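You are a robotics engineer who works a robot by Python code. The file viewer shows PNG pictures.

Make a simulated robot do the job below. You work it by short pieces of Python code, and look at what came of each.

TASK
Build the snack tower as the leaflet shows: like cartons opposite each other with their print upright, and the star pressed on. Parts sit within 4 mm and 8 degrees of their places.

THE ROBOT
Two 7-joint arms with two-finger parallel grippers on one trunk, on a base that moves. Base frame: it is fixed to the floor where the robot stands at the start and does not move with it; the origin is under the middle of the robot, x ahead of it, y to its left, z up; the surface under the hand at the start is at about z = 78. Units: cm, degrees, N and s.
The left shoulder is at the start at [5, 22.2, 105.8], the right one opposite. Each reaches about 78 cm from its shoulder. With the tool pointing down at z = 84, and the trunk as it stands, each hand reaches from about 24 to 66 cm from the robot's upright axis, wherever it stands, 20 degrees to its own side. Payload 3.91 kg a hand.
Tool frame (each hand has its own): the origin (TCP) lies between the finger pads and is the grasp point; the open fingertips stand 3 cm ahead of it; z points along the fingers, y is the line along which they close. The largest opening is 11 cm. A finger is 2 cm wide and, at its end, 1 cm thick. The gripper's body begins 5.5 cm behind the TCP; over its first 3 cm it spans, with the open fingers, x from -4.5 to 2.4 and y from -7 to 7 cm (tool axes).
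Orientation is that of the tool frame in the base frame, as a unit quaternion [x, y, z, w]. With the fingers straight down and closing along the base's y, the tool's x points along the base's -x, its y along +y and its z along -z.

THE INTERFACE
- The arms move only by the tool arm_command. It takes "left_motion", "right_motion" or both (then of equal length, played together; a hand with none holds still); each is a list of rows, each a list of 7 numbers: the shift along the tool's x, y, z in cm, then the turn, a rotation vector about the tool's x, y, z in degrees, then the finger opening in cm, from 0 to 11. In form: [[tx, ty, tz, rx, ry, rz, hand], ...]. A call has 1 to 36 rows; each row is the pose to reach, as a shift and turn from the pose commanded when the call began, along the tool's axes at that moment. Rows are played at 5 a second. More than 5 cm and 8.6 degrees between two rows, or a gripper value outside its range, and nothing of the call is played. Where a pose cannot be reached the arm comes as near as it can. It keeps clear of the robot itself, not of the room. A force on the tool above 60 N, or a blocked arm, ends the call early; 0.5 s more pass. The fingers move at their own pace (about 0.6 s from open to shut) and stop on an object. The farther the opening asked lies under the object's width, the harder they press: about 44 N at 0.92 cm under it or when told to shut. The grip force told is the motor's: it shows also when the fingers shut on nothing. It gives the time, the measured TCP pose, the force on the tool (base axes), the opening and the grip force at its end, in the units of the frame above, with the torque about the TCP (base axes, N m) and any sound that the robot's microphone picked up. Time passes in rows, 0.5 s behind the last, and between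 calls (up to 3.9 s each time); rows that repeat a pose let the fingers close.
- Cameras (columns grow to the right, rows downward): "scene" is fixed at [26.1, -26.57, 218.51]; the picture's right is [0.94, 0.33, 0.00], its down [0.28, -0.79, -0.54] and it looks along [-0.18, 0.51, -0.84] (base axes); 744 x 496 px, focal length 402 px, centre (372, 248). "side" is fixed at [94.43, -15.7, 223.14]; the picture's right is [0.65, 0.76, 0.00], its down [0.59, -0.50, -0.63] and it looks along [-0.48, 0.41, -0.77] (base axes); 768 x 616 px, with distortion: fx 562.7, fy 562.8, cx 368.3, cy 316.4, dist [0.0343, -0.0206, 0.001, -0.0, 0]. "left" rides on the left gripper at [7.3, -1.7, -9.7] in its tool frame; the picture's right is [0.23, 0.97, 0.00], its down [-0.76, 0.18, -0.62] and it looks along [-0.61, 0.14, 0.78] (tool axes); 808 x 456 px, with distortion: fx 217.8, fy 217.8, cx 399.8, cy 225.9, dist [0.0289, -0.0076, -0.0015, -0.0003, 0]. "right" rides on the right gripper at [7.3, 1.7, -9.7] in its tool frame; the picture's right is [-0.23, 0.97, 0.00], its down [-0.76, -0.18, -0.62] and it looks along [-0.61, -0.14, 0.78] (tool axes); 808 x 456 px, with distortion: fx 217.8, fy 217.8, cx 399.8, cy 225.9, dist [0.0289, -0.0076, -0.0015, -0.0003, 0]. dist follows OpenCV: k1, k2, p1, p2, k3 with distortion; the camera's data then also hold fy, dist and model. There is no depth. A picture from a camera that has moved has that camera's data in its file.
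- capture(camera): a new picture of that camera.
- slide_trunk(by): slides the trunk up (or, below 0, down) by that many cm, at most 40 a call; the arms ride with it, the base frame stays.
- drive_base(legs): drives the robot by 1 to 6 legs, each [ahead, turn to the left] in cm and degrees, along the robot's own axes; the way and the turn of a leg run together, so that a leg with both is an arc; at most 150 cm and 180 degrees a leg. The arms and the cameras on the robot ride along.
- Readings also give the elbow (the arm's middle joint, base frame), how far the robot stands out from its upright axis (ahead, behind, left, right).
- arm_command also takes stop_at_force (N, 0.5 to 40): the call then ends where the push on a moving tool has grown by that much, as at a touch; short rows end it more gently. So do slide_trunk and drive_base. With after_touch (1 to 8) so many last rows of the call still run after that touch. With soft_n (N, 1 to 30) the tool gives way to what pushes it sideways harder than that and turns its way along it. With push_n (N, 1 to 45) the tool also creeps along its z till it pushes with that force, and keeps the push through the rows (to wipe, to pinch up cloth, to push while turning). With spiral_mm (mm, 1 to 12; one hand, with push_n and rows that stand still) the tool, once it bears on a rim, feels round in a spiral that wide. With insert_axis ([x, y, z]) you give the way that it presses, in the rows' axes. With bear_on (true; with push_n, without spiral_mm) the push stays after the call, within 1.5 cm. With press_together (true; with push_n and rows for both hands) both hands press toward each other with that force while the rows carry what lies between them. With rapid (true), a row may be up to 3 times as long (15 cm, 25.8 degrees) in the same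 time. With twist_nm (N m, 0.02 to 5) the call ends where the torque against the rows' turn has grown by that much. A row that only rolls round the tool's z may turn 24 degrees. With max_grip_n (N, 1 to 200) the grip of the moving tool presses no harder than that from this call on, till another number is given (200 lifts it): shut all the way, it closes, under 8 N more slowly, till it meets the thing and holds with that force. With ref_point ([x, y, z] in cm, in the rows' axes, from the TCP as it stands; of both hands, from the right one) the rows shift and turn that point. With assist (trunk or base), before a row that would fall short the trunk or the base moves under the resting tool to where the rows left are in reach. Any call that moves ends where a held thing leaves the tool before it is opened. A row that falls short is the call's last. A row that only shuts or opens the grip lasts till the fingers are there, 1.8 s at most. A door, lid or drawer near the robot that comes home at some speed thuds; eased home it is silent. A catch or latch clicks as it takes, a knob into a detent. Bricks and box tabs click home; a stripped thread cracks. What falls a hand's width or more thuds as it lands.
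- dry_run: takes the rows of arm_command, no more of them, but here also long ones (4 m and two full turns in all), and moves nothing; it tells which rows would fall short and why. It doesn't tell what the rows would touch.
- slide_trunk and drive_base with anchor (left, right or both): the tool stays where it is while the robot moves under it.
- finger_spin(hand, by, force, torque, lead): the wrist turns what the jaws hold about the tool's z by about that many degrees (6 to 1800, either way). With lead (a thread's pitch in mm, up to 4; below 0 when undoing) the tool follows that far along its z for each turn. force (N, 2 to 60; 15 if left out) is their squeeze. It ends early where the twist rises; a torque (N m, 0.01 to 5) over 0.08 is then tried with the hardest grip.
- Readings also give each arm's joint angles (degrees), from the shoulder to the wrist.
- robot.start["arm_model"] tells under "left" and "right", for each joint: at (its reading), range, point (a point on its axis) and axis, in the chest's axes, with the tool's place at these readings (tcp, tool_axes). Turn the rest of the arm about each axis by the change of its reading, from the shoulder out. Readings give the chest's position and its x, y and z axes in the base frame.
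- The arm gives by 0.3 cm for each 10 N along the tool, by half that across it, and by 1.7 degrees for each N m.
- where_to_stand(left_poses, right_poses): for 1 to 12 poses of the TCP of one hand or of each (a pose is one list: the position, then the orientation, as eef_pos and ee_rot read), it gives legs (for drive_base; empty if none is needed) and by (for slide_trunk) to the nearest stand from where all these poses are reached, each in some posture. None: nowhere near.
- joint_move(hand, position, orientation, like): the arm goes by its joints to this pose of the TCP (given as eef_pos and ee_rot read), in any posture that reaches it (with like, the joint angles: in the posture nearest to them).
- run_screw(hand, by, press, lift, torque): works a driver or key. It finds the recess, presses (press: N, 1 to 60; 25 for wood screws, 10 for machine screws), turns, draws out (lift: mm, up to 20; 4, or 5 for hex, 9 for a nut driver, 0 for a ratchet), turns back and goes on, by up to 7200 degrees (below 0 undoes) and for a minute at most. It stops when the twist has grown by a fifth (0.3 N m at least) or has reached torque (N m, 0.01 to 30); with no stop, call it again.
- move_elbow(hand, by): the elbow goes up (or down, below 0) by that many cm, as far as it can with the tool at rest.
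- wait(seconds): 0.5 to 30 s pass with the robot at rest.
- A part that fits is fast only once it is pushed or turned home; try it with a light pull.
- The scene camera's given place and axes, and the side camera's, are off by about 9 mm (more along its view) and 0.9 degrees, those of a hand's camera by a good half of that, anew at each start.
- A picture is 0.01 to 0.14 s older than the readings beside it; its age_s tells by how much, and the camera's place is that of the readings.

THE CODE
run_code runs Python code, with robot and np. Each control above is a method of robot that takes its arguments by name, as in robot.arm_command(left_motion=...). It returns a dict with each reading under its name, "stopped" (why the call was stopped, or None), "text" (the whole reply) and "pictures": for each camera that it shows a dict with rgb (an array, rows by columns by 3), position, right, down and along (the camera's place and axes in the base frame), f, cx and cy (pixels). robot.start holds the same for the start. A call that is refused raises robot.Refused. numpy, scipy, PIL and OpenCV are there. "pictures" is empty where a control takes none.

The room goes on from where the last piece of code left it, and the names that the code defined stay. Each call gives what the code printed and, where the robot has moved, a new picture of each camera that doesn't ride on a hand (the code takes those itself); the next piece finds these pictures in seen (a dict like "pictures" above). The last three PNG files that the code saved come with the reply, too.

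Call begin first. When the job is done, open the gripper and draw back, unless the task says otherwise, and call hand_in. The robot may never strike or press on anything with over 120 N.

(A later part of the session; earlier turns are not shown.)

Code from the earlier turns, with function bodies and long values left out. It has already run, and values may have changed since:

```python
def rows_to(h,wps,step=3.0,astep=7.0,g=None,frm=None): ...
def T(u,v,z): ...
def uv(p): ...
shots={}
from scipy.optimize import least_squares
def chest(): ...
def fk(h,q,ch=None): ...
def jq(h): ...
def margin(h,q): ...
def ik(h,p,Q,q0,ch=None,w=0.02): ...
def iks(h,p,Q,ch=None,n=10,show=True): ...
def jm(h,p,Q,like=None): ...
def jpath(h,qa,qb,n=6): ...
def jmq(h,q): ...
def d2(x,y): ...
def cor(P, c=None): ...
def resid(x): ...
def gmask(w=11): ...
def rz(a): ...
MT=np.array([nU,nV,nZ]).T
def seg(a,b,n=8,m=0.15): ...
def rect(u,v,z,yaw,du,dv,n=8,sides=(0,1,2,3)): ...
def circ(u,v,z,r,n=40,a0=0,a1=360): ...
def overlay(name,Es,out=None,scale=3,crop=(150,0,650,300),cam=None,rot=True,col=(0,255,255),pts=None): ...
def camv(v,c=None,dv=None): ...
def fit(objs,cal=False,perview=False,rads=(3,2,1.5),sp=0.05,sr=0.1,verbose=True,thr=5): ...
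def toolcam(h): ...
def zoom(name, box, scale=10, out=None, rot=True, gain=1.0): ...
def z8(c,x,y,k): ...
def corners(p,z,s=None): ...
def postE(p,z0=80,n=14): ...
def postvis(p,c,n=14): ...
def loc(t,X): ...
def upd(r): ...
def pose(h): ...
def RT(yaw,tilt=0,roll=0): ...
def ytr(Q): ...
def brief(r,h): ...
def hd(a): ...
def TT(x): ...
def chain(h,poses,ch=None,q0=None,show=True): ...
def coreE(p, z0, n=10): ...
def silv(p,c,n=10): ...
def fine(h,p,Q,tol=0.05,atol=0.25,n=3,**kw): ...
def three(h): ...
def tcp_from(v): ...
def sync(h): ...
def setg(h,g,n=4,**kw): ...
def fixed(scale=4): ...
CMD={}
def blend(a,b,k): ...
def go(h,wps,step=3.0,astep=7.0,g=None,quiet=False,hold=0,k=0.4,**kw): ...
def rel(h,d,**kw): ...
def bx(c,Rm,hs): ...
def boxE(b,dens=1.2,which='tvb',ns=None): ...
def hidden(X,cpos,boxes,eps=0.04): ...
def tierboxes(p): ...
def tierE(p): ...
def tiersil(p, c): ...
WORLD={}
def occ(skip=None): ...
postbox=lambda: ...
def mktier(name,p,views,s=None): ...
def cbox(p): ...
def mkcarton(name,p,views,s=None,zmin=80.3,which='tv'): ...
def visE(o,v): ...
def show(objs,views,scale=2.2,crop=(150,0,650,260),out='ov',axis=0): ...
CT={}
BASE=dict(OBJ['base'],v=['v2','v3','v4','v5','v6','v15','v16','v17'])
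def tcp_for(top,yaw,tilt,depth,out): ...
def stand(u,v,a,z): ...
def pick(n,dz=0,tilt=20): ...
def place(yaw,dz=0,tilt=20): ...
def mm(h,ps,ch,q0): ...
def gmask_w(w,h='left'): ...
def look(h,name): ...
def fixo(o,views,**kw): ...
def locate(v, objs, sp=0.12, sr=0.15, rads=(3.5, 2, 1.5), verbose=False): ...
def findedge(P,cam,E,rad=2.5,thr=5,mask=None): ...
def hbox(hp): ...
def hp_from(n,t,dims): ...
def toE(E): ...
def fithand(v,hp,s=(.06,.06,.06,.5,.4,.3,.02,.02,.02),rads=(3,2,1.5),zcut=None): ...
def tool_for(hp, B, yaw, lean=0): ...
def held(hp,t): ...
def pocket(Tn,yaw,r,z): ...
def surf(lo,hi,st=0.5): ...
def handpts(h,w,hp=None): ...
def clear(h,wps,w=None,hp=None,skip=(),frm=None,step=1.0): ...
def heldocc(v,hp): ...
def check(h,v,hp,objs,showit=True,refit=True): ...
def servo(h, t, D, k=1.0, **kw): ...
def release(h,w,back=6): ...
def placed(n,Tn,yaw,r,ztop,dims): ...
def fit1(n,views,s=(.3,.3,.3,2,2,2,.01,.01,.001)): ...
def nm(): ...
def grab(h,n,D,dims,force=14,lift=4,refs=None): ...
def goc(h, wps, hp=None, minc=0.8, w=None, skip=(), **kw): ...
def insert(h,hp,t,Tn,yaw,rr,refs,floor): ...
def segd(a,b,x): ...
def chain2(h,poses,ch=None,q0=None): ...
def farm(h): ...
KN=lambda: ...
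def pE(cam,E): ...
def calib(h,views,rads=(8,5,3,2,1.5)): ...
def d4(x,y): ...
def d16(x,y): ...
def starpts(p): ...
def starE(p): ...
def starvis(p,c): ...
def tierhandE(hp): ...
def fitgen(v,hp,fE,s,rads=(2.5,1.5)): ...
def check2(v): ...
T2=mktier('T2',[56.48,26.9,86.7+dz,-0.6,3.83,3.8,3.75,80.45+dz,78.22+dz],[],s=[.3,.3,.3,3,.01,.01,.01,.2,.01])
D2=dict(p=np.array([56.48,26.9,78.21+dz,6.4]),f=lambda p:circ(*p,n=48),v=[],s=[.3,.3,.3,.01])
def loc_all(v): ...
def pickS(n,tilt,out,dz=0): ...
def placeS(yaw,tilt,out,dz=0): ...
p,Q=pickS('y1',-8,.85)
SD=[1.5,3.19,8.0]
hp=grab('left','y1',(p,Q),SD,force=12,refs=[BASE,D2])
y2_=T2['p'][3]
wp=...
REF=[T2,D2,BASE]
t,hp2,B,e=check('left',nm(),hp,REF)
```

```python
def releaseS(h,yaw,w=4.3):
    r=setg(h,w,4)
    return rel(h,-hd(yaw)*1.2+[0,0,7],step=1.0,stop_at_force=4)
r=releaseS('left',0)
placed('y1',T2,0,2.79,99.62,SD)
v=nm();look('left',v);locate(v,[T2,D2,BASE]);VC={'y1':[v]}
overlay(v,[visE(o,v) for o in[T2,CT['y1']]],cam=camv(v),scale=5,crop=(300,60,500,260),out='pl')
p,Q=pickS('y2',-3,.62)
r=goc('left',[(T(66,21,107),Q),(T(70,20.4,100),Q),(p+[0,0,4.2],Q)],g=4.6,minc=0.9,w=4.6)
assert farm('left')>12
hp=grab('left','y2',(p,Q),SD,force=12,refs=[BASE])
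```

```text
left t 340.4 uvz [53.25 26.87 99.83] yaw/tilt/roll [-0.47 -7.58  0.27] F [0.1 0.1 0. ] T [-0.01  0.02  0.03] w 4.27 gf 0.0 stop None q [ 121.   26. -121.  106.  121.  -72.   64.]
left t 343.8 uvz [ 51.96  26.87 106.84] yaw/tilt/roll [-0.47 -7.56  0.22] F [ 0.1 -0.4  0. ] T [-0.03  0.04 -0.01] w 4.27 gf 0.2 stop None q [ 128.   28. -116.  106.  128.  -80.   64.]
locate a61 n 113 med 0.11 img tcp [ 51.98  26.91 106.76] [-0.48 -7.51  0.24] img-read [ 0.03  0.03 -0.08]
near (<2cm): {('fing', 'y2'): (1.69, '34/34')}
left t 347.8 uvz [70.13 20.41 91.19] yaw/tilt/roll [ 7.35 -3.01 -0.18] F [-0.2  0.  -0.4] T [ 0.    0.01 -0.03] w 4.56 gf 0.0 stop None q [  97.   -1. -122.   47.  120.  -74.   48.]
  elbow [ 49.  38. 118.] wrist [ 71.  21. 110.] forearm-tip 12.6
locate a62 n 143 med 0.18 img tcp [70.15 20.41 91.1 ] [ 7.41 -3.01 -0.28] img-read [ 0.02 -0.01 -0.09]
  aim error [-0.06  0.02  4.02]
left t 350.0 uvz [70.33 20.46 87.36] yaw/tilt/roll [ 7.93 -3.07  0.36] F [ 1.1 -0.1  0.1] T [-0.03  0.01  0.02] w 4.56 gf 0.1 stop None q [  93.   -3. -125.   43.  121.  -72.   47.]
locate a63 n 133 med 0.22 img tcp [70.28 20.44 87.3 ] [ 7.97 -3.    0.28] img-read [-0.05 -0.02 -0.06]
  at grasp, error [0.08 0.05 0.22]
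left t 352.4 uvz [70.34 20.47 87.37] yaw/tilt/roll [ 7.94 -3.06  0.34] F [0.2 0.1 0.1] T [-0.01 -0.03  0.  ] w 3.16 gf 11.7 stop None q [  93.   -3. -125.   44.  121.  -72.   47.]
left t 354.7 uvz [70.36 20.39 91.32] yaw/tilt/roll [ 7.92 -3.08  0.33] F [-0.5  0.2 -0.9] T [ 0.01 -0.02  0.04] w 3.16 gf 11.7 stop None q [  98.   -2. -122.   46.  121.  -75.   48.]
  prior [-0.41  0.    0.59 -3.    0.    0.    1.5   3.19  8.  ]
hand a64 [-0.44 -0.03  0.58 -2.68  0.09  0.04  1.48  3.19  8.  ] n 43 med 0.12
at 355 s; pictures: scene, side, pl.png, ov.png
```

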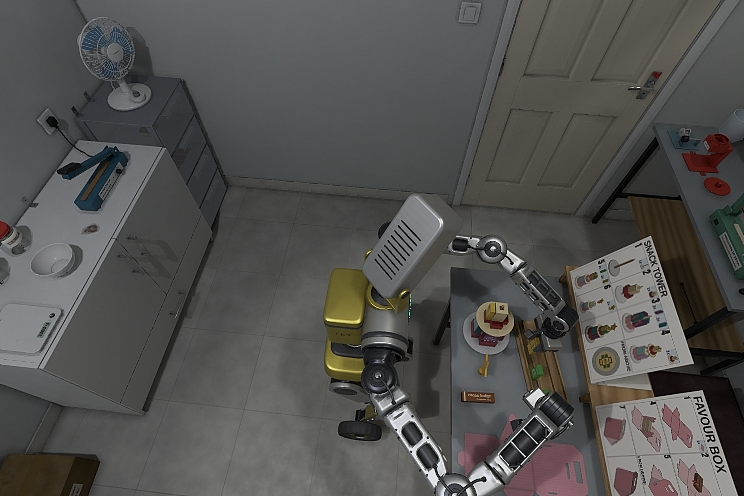

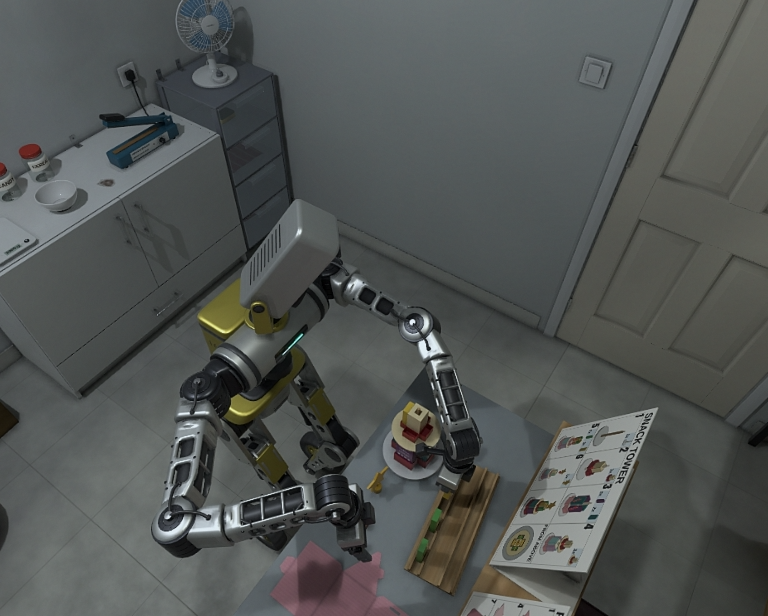

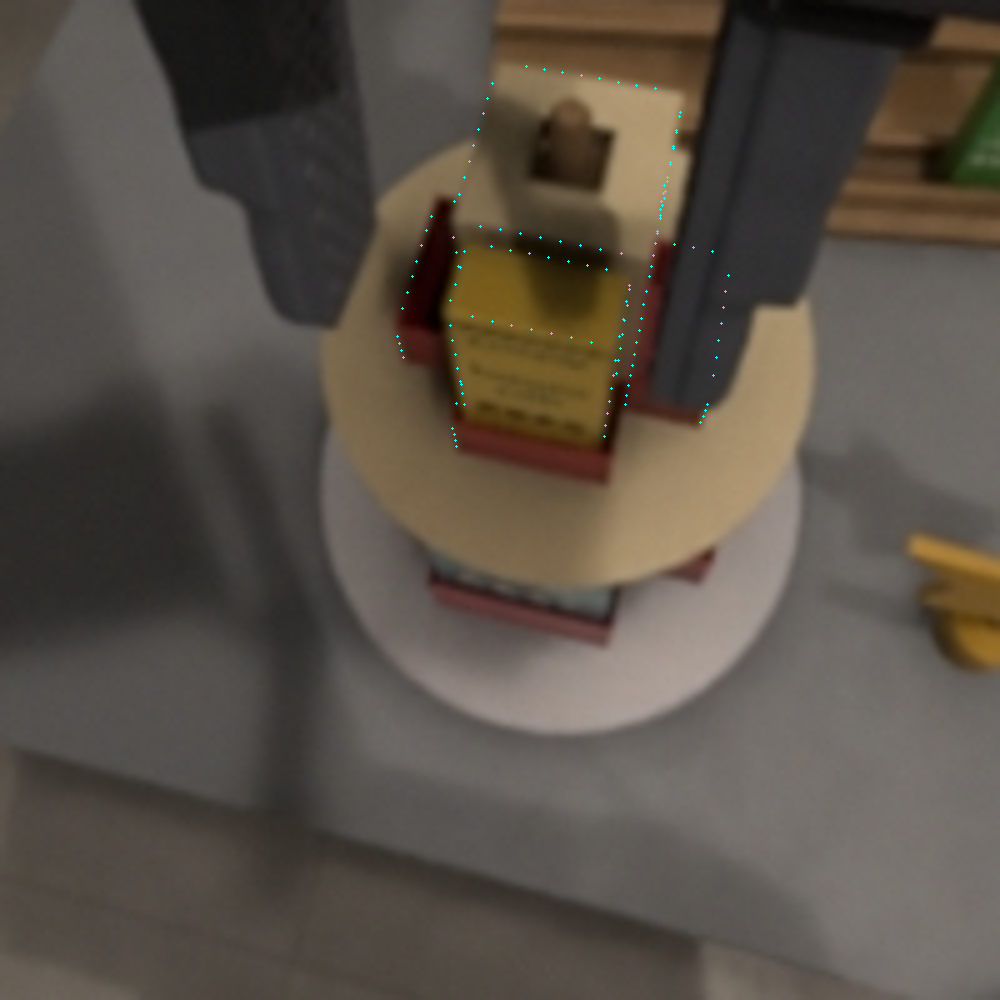

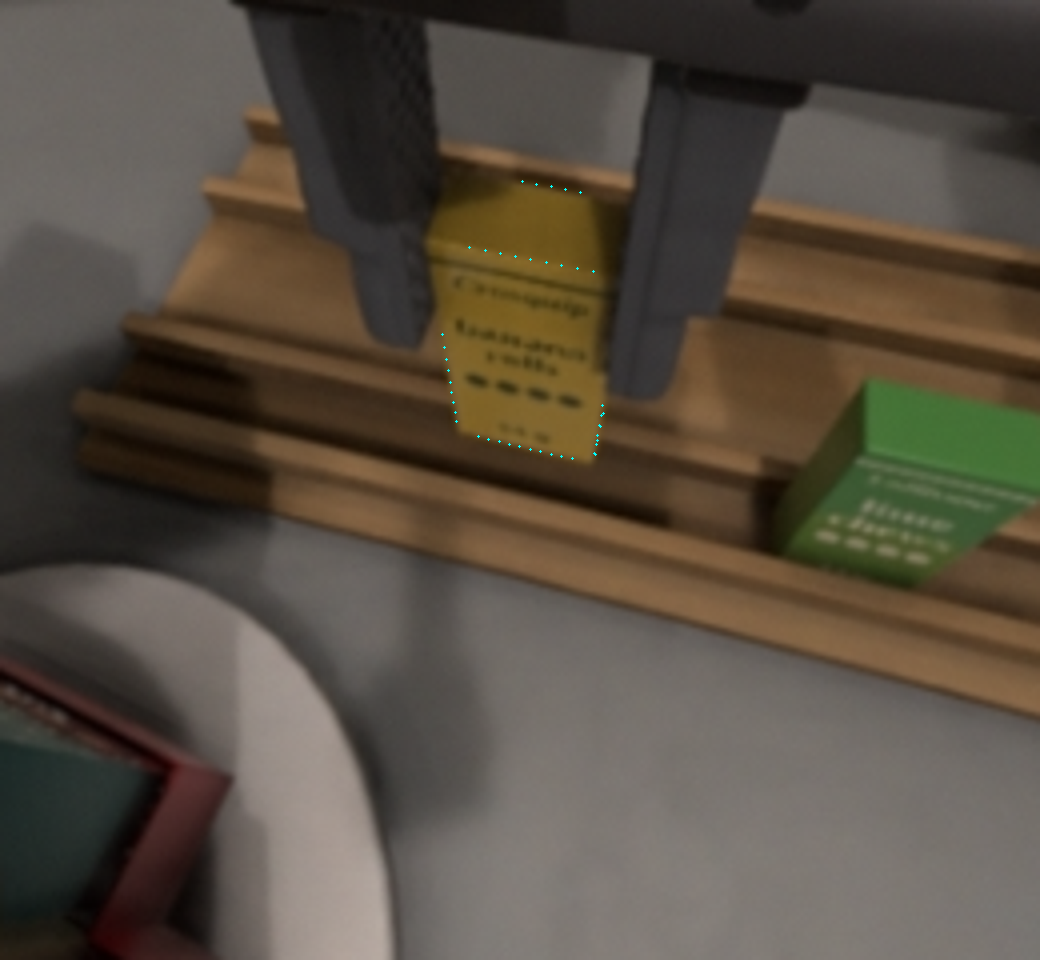

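```python
wp=[tool_for(hp,[70.6,20.5,96],7.5),tool_for(hp,[66,27,96],-60),tool_for(hp,[64,27,96],-125),tool_for(hp,[63,27,96],-180),tool_for(hp,pocket(T2,180,3.8,95.2),y2_+180)]
r=goc('left',wp,hp=hp,step=2.5)
t,hp2,B,e=check('left',nm(),hp,REF); print(pocket(T2,180,3.8,95.2))
assert np.linalg.norm(B-pocket(T2,180,3.8,95.2))<0.5 and abs(hp2[3]-hp[3])<0.8
B=insert('left',hp,t,T2,180,2.78,[T2,D2],91.6)
```

```text
near (<2cm): {('held', 'T2'): (1.14, '65/65'), ('fing', 'T2'): (1.57, '65/65')}
left t 364.0 uvz [ 60.75  26.91 103.68] yaw/tilt/roll [179.44  -2.89   0.08] F [ 0.1  0.5 -0.1] T [ 0.   -0.02  0.01] w 3.16 gf 12.4 stop None q [ 109.   28. -102.   94.  104.  -85. -117.]
locate a65 n 73 med 0.13 img tcp [ 60.64  26.94 103.66] [179.38  -2.84   0.14] img-read [-0.11  0.02 -0.02]
hand a65 [-0.44 -0.02  0.58 -2.61 -0.01  0.07  1.48  3.2   8.  ] n 49 med 0.19
  held bottom [60.27 26.94 95.06] yaw/lean/roll [179.44  -0.22   0.13]
[60.32 26.83 95.2 ]
left t 365.8 uvz [ 59.89  26.63 103.08] yaw/tilt/roll [179.38  -2.29  -0.39] F [-0.1  0.2 -0.1] T [ 0.   -0.02  0.  ] w 3.16 gf 11.9 stop None q [ 109.   28. -102.   96.  104.  -85. -115.]
locate a66 n 56 med 0.11 img tcp [ 59.74  26.61 103.09] [179.45  -2.25  -0.38] img-read [-0.14 -0.03  0.  ]
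hand a66 [-0.43 -0.02  0.59 -2.55  0.08  0.06  1.47  3.2   8.  ] n 48 med 0.16
  held bottom [59.29 26.67 94.48] yaw/lean/roll [179.53   0.3   -0.3 ]
  off (in,left,up) [0.   0.16 0.12]
left t 366.8 uvz [ 59.98  26.77 103.01] yaw/tilt/roll [179.39  -1.74  -0.26] F [-0.6  0.6 -0.4] T [0.   0.02 0.  ] w 3.16 gf 12.4 stop None q [ 109.   28. -102.   95.  104.  -86. -116.]
locate a67 n 57 med 0.14 img tcp [ 59.87  26.76 102.99] [179.4   -1.67  -0.27] img-read [-0.11 -0.01 -0.02]
hand a67 [-0.43 -0.02  0.59 -2.56  0.07  0.06  1.47  3.2   8.  ] n 48 med 0.18
  held bottom [59.33 26.82 94.39] yaw/lean/roll [179.47   0.89  -0.21]
  off (in,left,up) [-0.03  0.02  0.02]
left t 369.8 uvz [ 59.94  26.84 101.65] yaw/tilt/roll [179.45  -1.79  -0.28] F [-0.4 -0.   0.7] T [ 0.   -0.03 -0.01] w 3.16 gf 11.9 stop None q [ 108.   28. -103.   96.  104.  -84. -115.]
left t 373.2 uvz [ 59.88  26.76 100.24] yaw/tilt/roll [179.39  -1.81  -0.3 ] F [-0.2  0.1  0.5] T [ 0.01 -0.   -0.01] w 3.16 gf 12.5 stop stopped in row 14 (left hand): the force on the tool changed by as much as was asked; the commanded pose now lies on the row's line, as far along as the tool got q [ 106.   28. -104.   96.  102.  -82. -115.]
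    ["stopped in row 14 (left hand): the force on the tool changed by as much as was asked; the commanded pose now lies on the row's line, as far along as the tool got"]
locate a68 n 48 med 0.13 img tcp [ 59.82  26.74 100.22] [179.44  -1.82  -0.36] img-read [-0.06 -0.02 -0.02]
  held bottom [59.27 26.82 91.63] yaw/lean/roll [179.5    0.86  -0.27]
at 373 s; pictures: scene, side, ov.png
```

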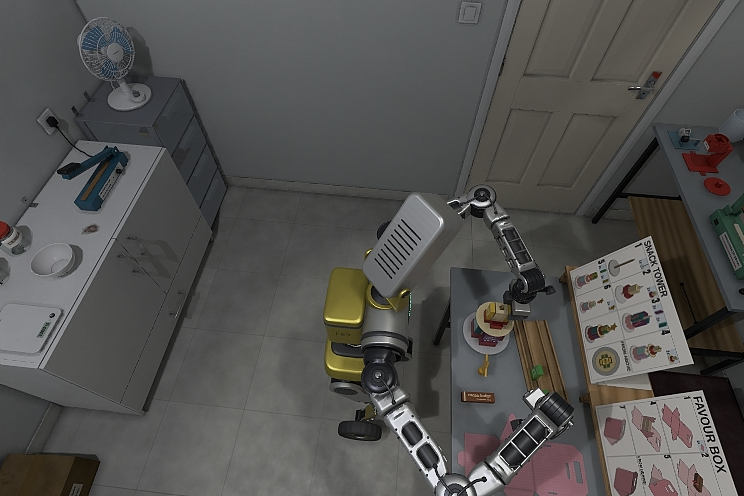

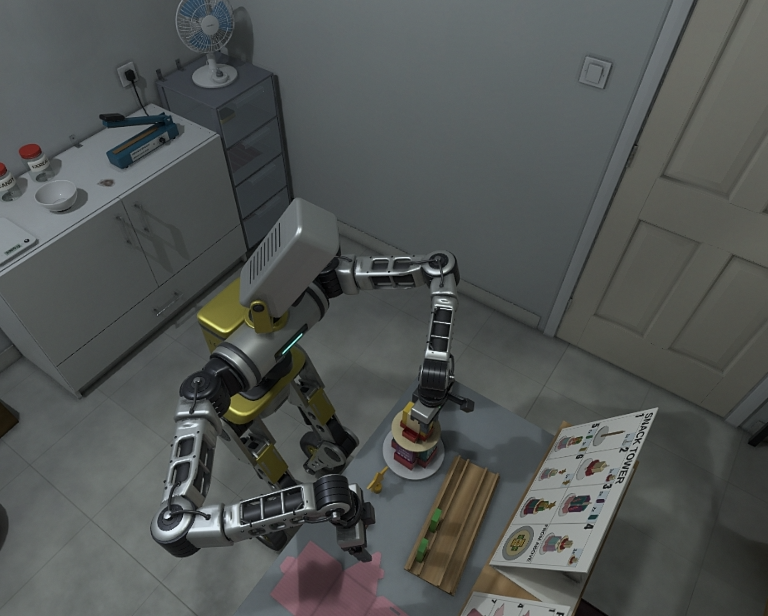

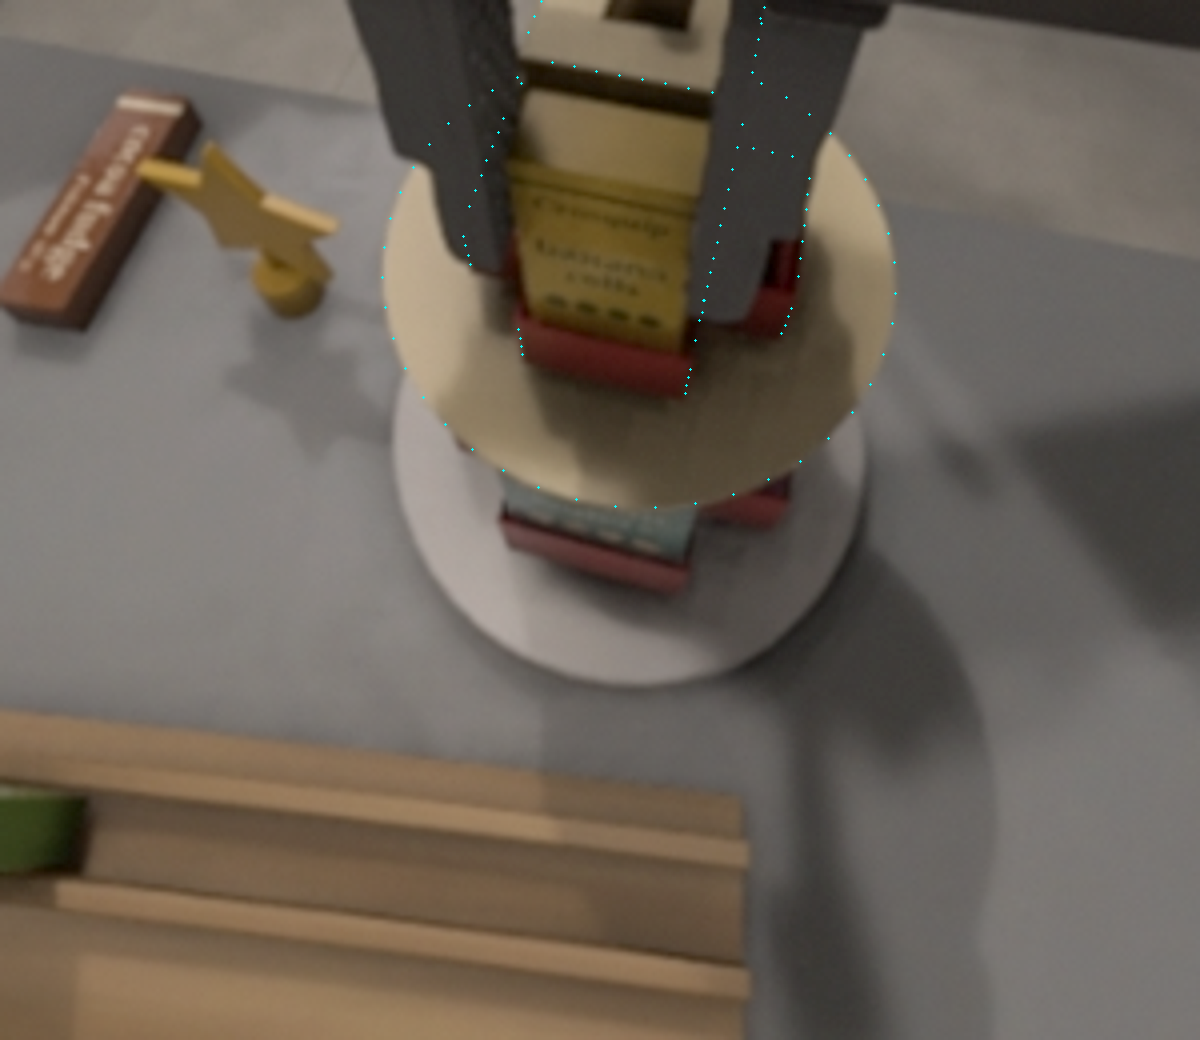

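```python
r=releaseS('left',180)
placed('y2',T2,180,2.79,99.62,SD)
v=nm();look('left',v);locate(v,[T2,D2,BASE]);VC['y2']=[v]
r=goc('left',[(T(62,38,109),RT(-140,5)),(T(60,54,106),RT(-90,40))],g=9)
v=nm();look('left',v);locate(v,[T2,D2,BASE]);VC['y1']+=[v];VC['y2']+=[v]
overlay(v,[visE(o,v) for o in[T2,CT['y1'],CT['y2']]],cam=camv(v),scale=5,crop=(300,90,500,290),out='pl')
p,Q=pickS('g1',-3,.62)
r=goc('right',[(T(70,11,100),Q),(p+[0,0,4.2],Q)],g=4.6,minc=0.9,w=4.6)
farm('right')
hp=grab('right','g1',(p,Q),SD,force=12,refs=[BASE])
```

```text
left t 374.1 uvz [ 59.88  26.76 100.24] yaw/tilt/roll [179.42  -1.8   -0.29] F [-0.2  0.5  0.3] T [-0.    0.03  0.02] w 4.33 gf 0.0 stop None q [ 106.   28. -104.   96.  102.  -82. -115.]
left t 377.5 uvz [ 61.01  26.79 107.37] yaw/tilt/roll [179.4   -1.77  -0.29] F [ 0.  -0.8  0.4] T [ 0.03  0.03 -0.01] w 4.33 gf 0.1 stop None q [ 112.   26. -100.   90.  108.  -90. -119.]
locate a69 n 138 med 0.11 img tcp [ 60.93  26.73 107.37] [179.46  -1.72  -0.27] img-read [-0.08 -0.06  0.  ]
near (<2cm): {}
left t 381.6 uvz [ 59.98  53.89 105.89] yaw/tilt/roll [-89.92  40.16   0.25] F [ 0.7 -0.2 -0.3] T [-0.   -0.01  0.04] w 9.01 gf 0.0 stop None q [ 105.   70. -102.   76.  134.  -89.  -83.]
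locate a70 n 148 med 0.16 img tcp [ 59.93  53.82 105.96] [-89.8   40.12   0.18] img-read [-0.05 -0.07  0.07]
near (<2cm): {('fing', 'g1'): (1.71, '29/29')}
right t 384.7 uvz [71.35 12.55 91.37] yaw/tilt/roll [ 7.54 -2.89  0.08] F [0.4 0.  0. ] T [-0.01  0.    0.03] w 4.74 gf 0.1 stop None q [ 86.   4. -93.  45.  91. -87.  34.]
  elbow [ 50.  -5. 113.] wrist [ 72.  13. 110.] forearm-tip 22.7
locate a71 n 99 med 0.2 img tcp [71.33 12.47 91.41] [ 7.58 -2.96  0.14] img-read [-0.02 -0.08  0.04]
  aim error [0.11 0.   4.31]
right t 387.2 uvz [71.12 12.44 87.13] yaw/tilt/roll [ 7.54 -2.95  0.07] F [ 0.2 -0.5  0.5] T [0.03 0.01 0.02] w 4.77 gf 0.0 stop None q [ 81.   3. -94.  43.  89. -83.  33.]
locate a72 n 78 med 0.15 img tcp [71.1  12.3  87.09] [ 7.55 -3.01  0.15] img-read [-0.02 -0.14 -0.03]
  at grasp, error [-0.13 -0.17 -0.01]
right t 390.0 uvz [71.11 12.44 87.13] yaw/tilt/roll [ 7.54 -2.95  0.07] F [ 0.1 -0.8  0.4] T [ 0.03 -0.01 -0.02] w 3.17 gf 8.5 stop None q [ 81.   3. -94.  43.  89. -83.  33.]
right t 392.4 uvz [71.12 12.44 91.06] yaw/tilt/roll [ 7.52 -2.94  0.08] F [-0.1  0.4 -0.8] T [-0.01  0.01 -0.05] w 3.17 gf 8.5 stop None q [ 85.   5. -92.  46.  89. -87.  34.]
  prior [-0.63  0.    0.35 -3.01  0.    0.    1.5   3.19  8.  ]
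hand a73 [-0.56  0.07  0.46 -4.09 -0.01  0.02  1.51  3.19  7.99] n 34 med 0.2
at 392 s; pictures: scene, side, pl.png, ov.png
```

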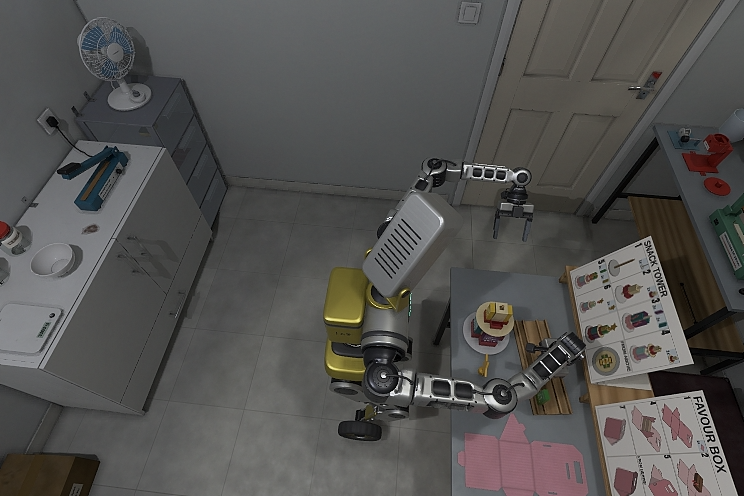

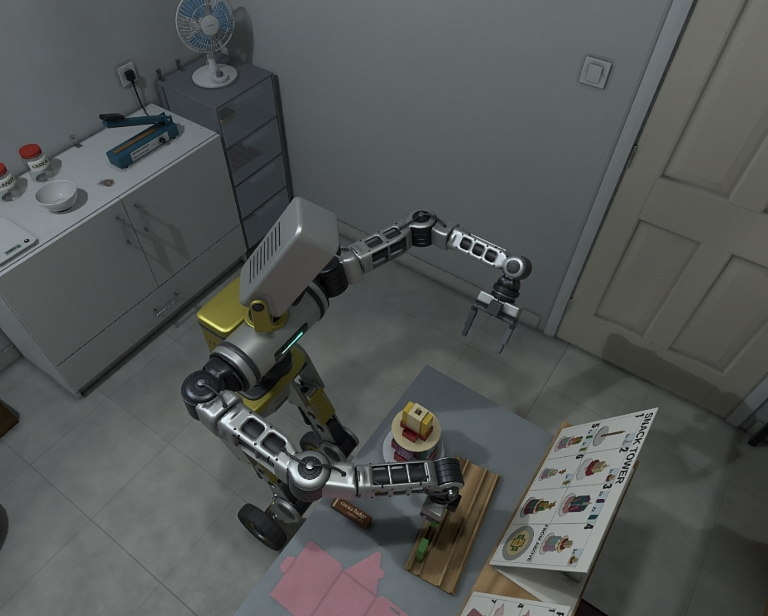

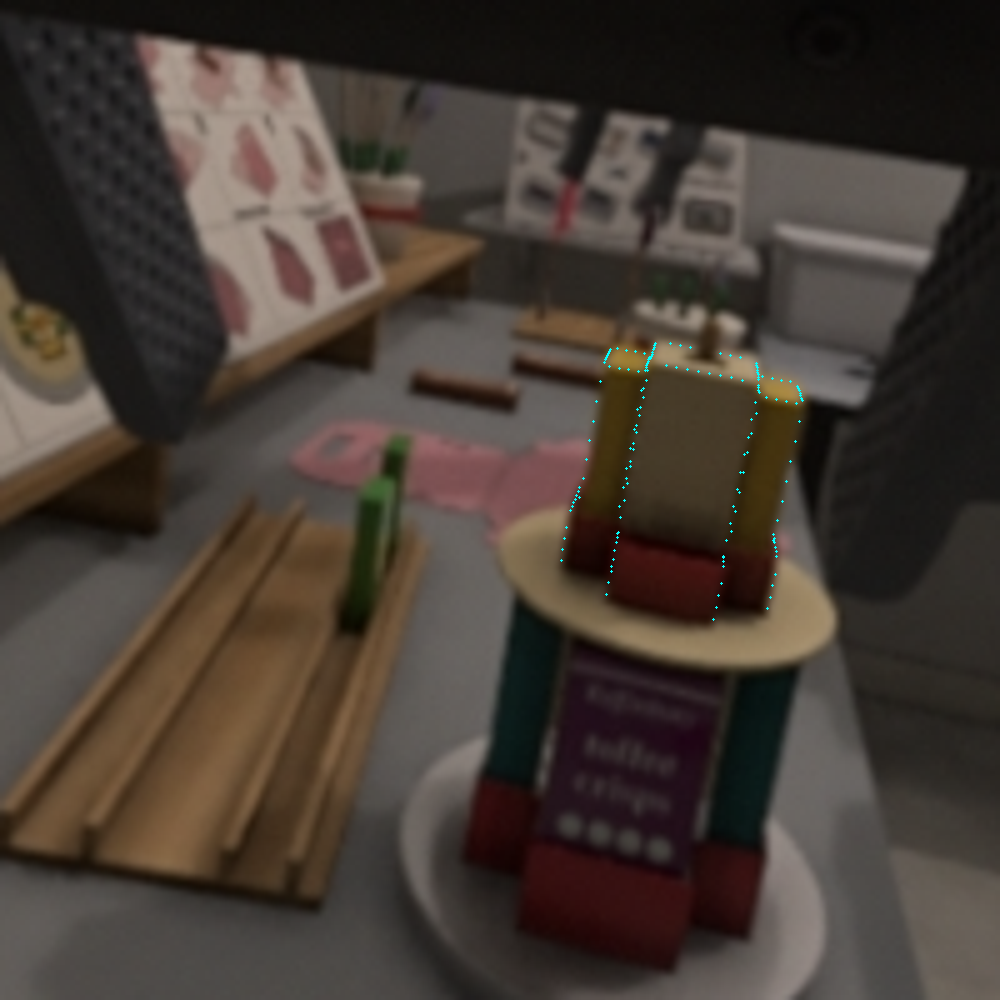

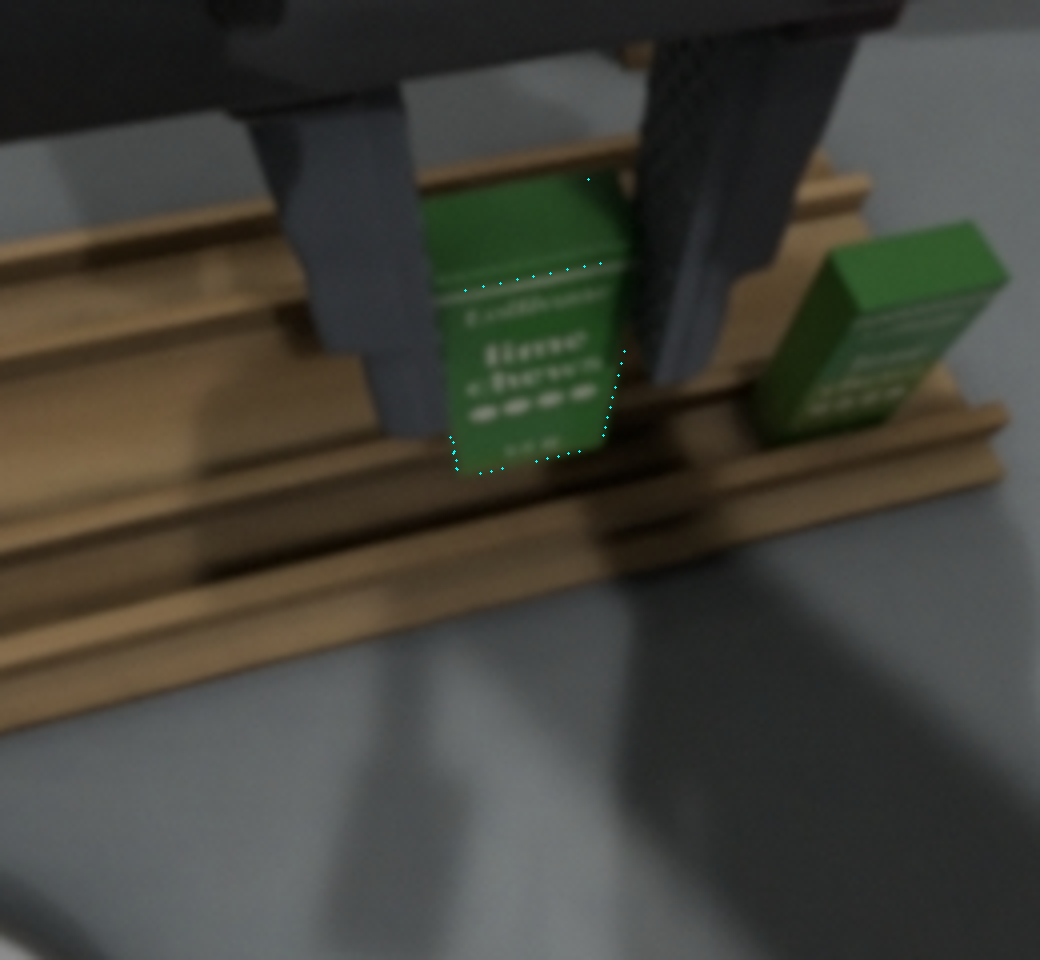

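```python
def fithand(v,hp,s=(.06,.06,.06,.5,.4,.3,.02,.02,.02),rads=(2.5,2,1.5),zcut=None):
    P=shots[v]; tc=toolcam(P['h']); x=np.array(hp,float); hp=x.copy(); s=np.array(s)
    f_=lambda x:boxE(hbox(x),which='tvb',ns=(10,4,14))
    for rad in rads:
        E=f_(x); q,nn,ok=findedge(P,tc,toE(E),rad,thr=3,mask=P['mask']); ok&=~hidden(E[:,:3],tc['position'],[hbox(x)],eps=0.02)
        b=hbox(x); l=(E[:,:3]-b[0])@b[1]; ok&=~((l[:,2]>b[2][2]-0.01)&(l[:,0]<-b[2][0]+0.01))
        def f(x):
            o=((pE(tc,toE(f_(x))[ok])-q[ok])*nn[ok]).sum(1)
            return np.r_[np.sign(o)*0.4*np.sqrt(np.log1p((o/0.4)**2)),(x-hp)/s*0.5]
        r=least_squares(f,x,max_nfev=20); x=r.x
    print('hand',v,x,'n',ok.sum(),'med',np.median(np.abs(r.fun[:-9])).round(2)); P['hE']=toE(f_(x))[ok]; return x
hp=fithand('a73',np.array([-0.63,0,0.35,-3.01,0,0,*SD]),s=(.06,.06,.06,.4,.4,.3,.02,.02,.02))
wp=[tool_for(hp,[71,13,96],7.5),tool_for(hp,[65,24,96.5],-30),tool_for(hp,[62,33,96.5],-70),tool_for(hp,[56.5,33,96],-90),tool_for(hp,pocket(T2,-90,3.8,95.2),y2_-90)]
chain2('right',wp); clear('right',wp,hp=hp)
```

```text
hand a73 [-0.67  0.06  0.34 -3.07  0.04 -0.01  1.5   3.19  8.  ] n 32 med 0.11
   [ 70.4  12.9 104.4] [ 8. -3. -0.] q [ 104.    4. -102.   48.  109.  -94.   35.] marg 21.2 elb [ 49.  -5. 122.] forearm-tip 29.3
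   [ 64.4  24.3 104.9] [-30.  -3.  -0.] q [ 109.   -7. -108.   52.  120.  -87.   86.] marg 15.8 elb [ 48.   1. 125.] forearm-tip 23.7
   [ 61.7  33.6 104.9] [-70.  -3.  -0.] q [101. -23. -90.  36. 102. -94. 130.] marg 0.0 elb [ 46.   9. 121.] forearm-tip 20.9
   [ 56.4  33.7 104.4] [-90.  -3.  -0.] q [ 117.  -19. -112.   59.  129.  -77.  159.] marg 4.4 elb [ 45.   7. 127.] forearm-tip 22.0
   [ 56.5  31.3 103.6] [-91.  -3.  -0.] q [ 118.  -14. -114.   66.  130.  -73.  160.] marg 8.8 elb [ 45.   4. 128.] forearm-tip 20.8
near (<2cm): {('held', 'y2'): (1.52, '47/47'), ('held', 'T2'): (1.13, '47/47'), ('fing', 'T2'): (1.74, '47/47'), ('held', 'y1'): (1.52, '47/47')}
at 392 s; pictures: none, as the robot has not moved
```

```python
wp=[tool_for(hp,[70,13,96],7.5),tool_for(hp,[63,20,103.3],-40),tool_for(hp,[58,27,103.5],-85),tool_for(hp,pocket(T2,-90,3.9,103),y2_-90),tool_for(hp,pocket(T2,-90,3.8,95.2),y2_-90)]
chain2('right',wp); clear('right',wp,hp=hp)
print(robot.dry_run(right_motion=rows_to('right',wp,5,8,frm=CMD['right']))['text'])
```

```text
[ 69.4  12.9 104.4] [ 8. -3. -0.] q [ 105.    6. -104.   53.  111.  -92.   38.] marg 22.8 elb [ 49.  -6. 123.] forearm-tip 29.0
   [ 62.5  20.4 111.7] [-40.  -3.  -0.] q [ 121.    1. -111.   62.  130.  -88.   95.] marg 23.6 elb [ 46.  -3. 130.] forearm-tip 30.3
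   [ 57.9  27.6 111.9] [-85.  -3.  -0.] q [ 124.   -8. -109.   64.  132.  -84.  150.] marg 15.2 elb [ 44.   1. 131.] forearm-tip 28.9
   [ 56.5  31.4 111.4] [-91.  -3.  -0.] q [ 124.  -14. -109.   59.  133.  -84.  157.] marg 8.6 elb [ 44.   5. 131.] forearm-tip 28.4
   [ 56.5  31.3 103.6] [-91.  -3.  -0.] q [ 118.  -14. -114.   66.  130.  -73.  160.] marg 8.8 elb [ 45.   4. 128.] forearm-tip 20.8
near (<2cm): {('held', 'post'): (1.55, '41/52'), ('held', 'T2'): (1.13, '52/52'), ('held', 'y1'): (1.52, '52/52'), ('held', 'y2'): (1.52, '52/52'), ('fing', 'T2'): (1.74, '52/52')}
every row is in reach
at 392 s; pictures: scene, side
```

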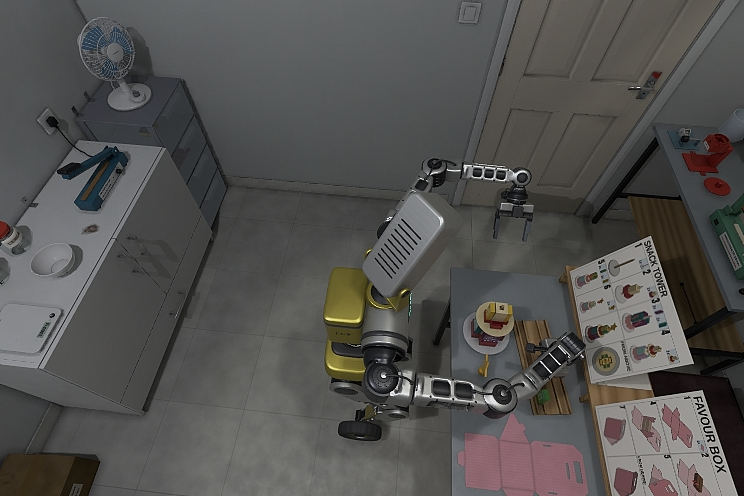

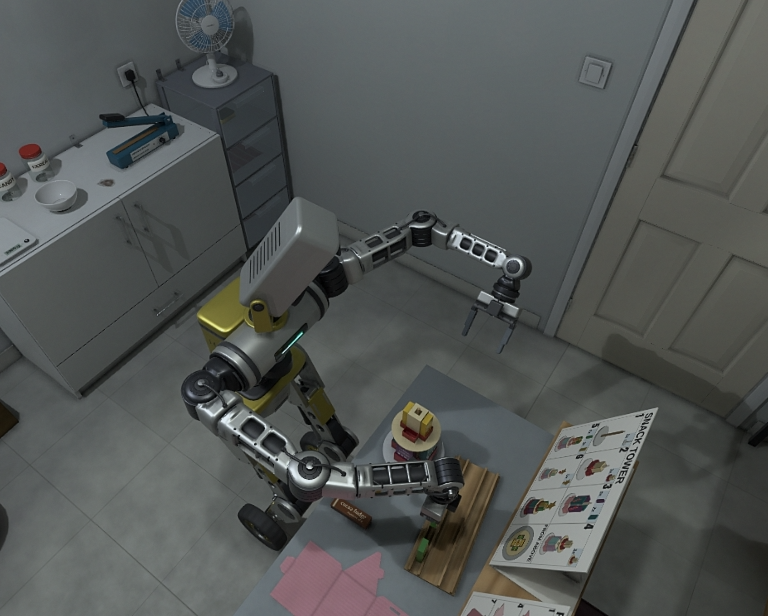

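```python
r=goc('right',wp,hp=hp,step=2)
t,hp2,B,e=check('right',nm(),hp,REF); print(pocket(T2,-90,3.8,95.2))
def observe(h2,h,hp,t,out='obs'):
    v=nm();look(h2,v); b=hbox(hp); WORLD['held']=lambda:[bx(uv(t[0]+t[1].apply(b[0])),MT.T@t[1].as_matrix()@b[1],b[2]+0.3)]
    locate(v,[T2,D2,BASE]); del WORLD['held']
    E=boxE(b); E=np.hstack([(t[1].apply(E[:,:3])+t[0])@MT,t[1].apply(E[:,3:])@MT])
    c=pE(camv(v),np.array([[56.5,27,99.]]))[0].astype(int)
    overlay(v,[E],cam=camv(v),scale=6,crop=(c[0]-80,max(0,c[1]-80),c[0]+80,c[1]+80),out=out)
observe('left','right',hp,t)
```

```text
near (<2cm): {('held', 'post'): (1.55, '41/52'), ('held', 'T2'): (1.13, '52/52'), ('held', 'y1'): (1.52, '52/52'), ('held', 'y2'): (1.52, '52/52'), ('fing', 'T2'): (1.74, '52/52')}
right t 400.2 uvz [ 56.49  31.28 103.53] yaw/tilt/roll [-90.46  -3.1    0.22] F [-0.8 -0.8 -0.3] T [0.03 0.   0.03] w 3.17 gf 8.7 stop None q [103. -10. -93.  66. 104. -88. 167.]
locate a74 n 67 med 0.21 img tcp [ 56.44  31.14 103.52] [-90.53  -3.04   0.22] img-read [-0.05 -0.13 -0.  ]
hand a74 [-0.66  0.08  0.35 -3.07  0.29 -0.05  1.5   3.19  8.  ] n 34 med 0.18
  held bottom [56.58 30.5  95.14] yaw/lean/roll [-90.6    0.04   0.51]
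[56.55 30.66 95.2 ]
locate a75 n 118 med 0.22 img tcp [ 59.92  53.85 106.  ] [-89.91  40.05   0.15] img-read [ 0.06 -0.05  0.15]
at 400 s; pictures: scene, side, ov.png, obs.png
```

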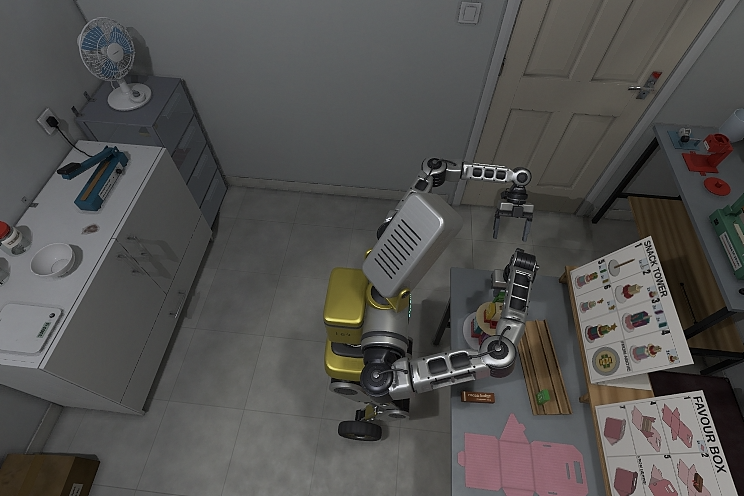

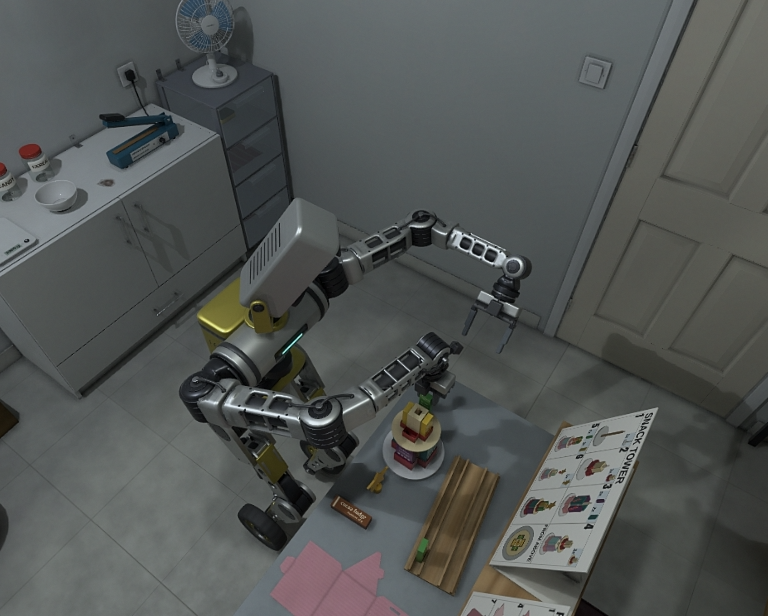

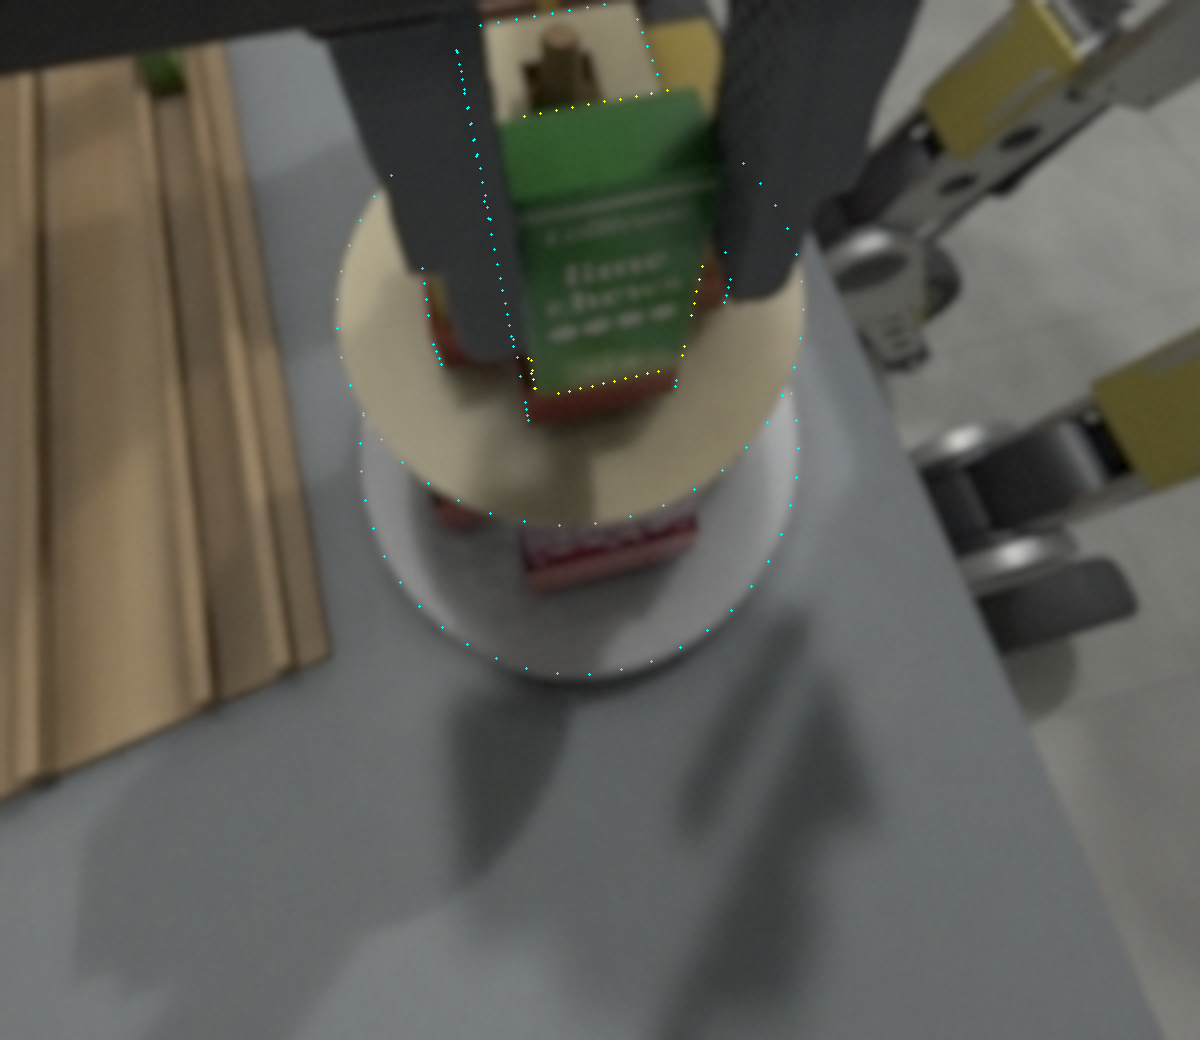

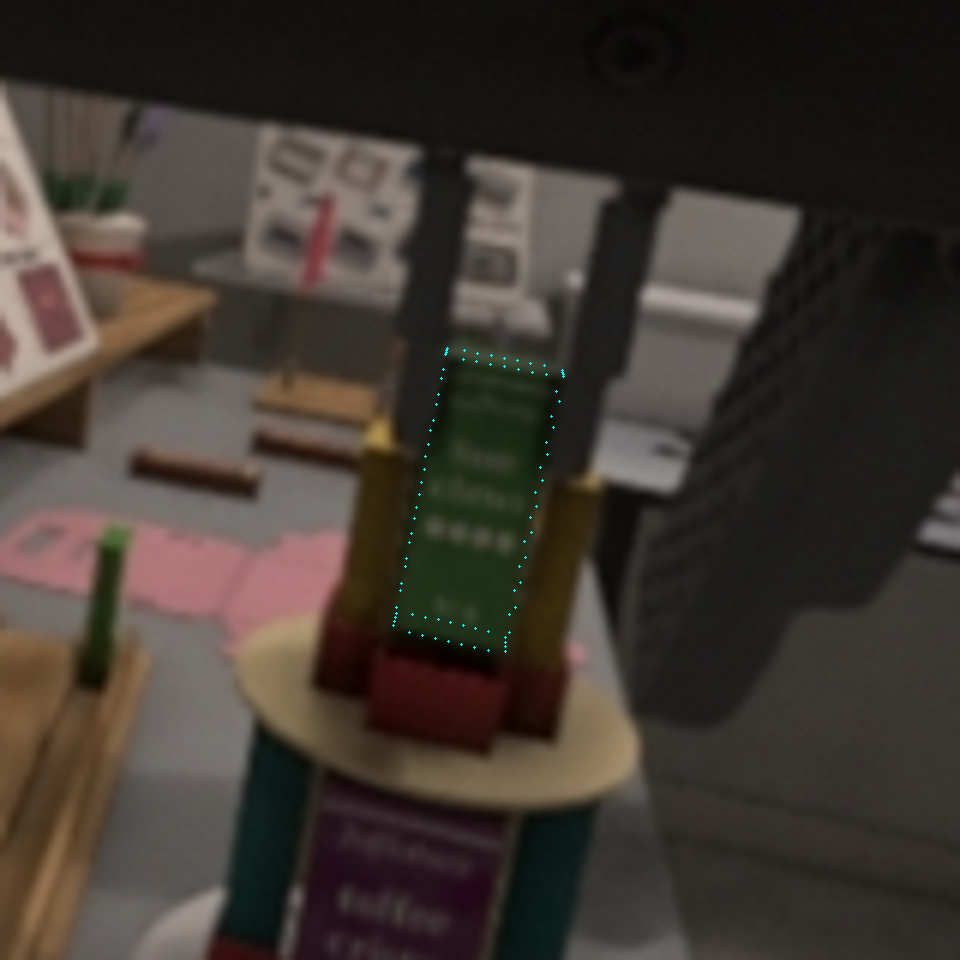

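```python
r=upd(robot.move_elbow(hand='right',by=4)); brief(r,'right'); CMD['right']=blend(CMD['right'],pose('right'),0.5)
t,hp2,B,e=check('right',nm(),hp,REF); hp[4]=0.17
B=insert('right',hp,t,T2,-90,2.78,[T2,D2],91.6)
```

```text
right t 401.1 uvz [ 56.49  31.36 103.63] yaw/tilt/roll [-90.4   -3.08   0.23] F [-0.8  1.1 -1. ] T [-0.01  0.04  0.  ] w 3.17 gf 8.8 stop None q [ 113.  -12. -106.   66.  121.  -78.  163.]
locate a76 n 73 med 0.17 img tcp [ 56.4   31.2  103.57] [-90.49  -2.97   0.23] img-read [-0.08 -0.16 -0.06]
hand a76 [-0.66  0.08  0.35 -3.07  0.3  -0.05  1.5   3.19  8.  ] n 33 med 0.19
  held bottom [56.56 30.54 95.19] yaw/lean/roll [-90.55   0.1    0.53]
right t 402.8 uvz [ 56.56  30.54 102.75] yaw/tilt/roll [-90.45  -2.54  -0.39] F [ 0.2 -0.1 -0.2] T [ 0.01 -0.01  0.01] w 3.17 gf 8.1 stop None q [ 112.  -11. -107.   67.  120.  -78.  163.]
locate a77 n 49 med 0.18 img tcp [ 56.52  30.41 102.72] [-90.45  -2.44  -0.4 ] img-read [-0.04 -0.13 -0.04]
hand a77 [-0.66  0.07  0.34 -3.06  0.3  -0.06  1.5   3.19  8.  ] n 36 med 0.19
  held bottom [56.57 29.68 94.35] yaw/lean/roll [-90.49   0.62  -0.1 ]
  off (in,left,up) [-0.04  0.02 -0.02]
right t 405.8 uvz [ 56.47  30.49 101.41] yaw/tilt/roll [-90.44  -2.54  -0.32] F [-0.3  0.1 -0.3] T [ 0.02 -0.   -0.01] w 3.17 gf 8.7 stop None q [ 112.  -12. -109.   68.  120.  -76.  163.]
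right t 409.3 uvz [ 56.55  30.41 100.  ] yaw/tilt/roll [-90.46  -2.47  -0.32] F [ 0.7  0.  -0.4] T [-0.06  0.   -0.01] w 3.17 gf 8.3 stop stopped in row 15 (right hand): the force on the tool changed by as much as was asked; the commanded pose now lies on the row's line, as far along as the tool got q [ 110.  -12. -110.   69.  119.  -74.  164.]
    ["stopped in row 15 (right hand): the force on the tool changed by as much as was asked; the commanded pose now lies on the row's line, as far along as the tool got"]
locate a78 n 42 med 0.13 img tcp [56.47 30.32 99.99] [-90.44  -2.45  -0.27] img-read [-0.08 -0.08 -0.01]
  held bottom [56.51 29.58 91.63] yaw/lean/roll [-90.44   0.62  -0.1 ]
at 409 s; pictures: scene, side, ov.png
```

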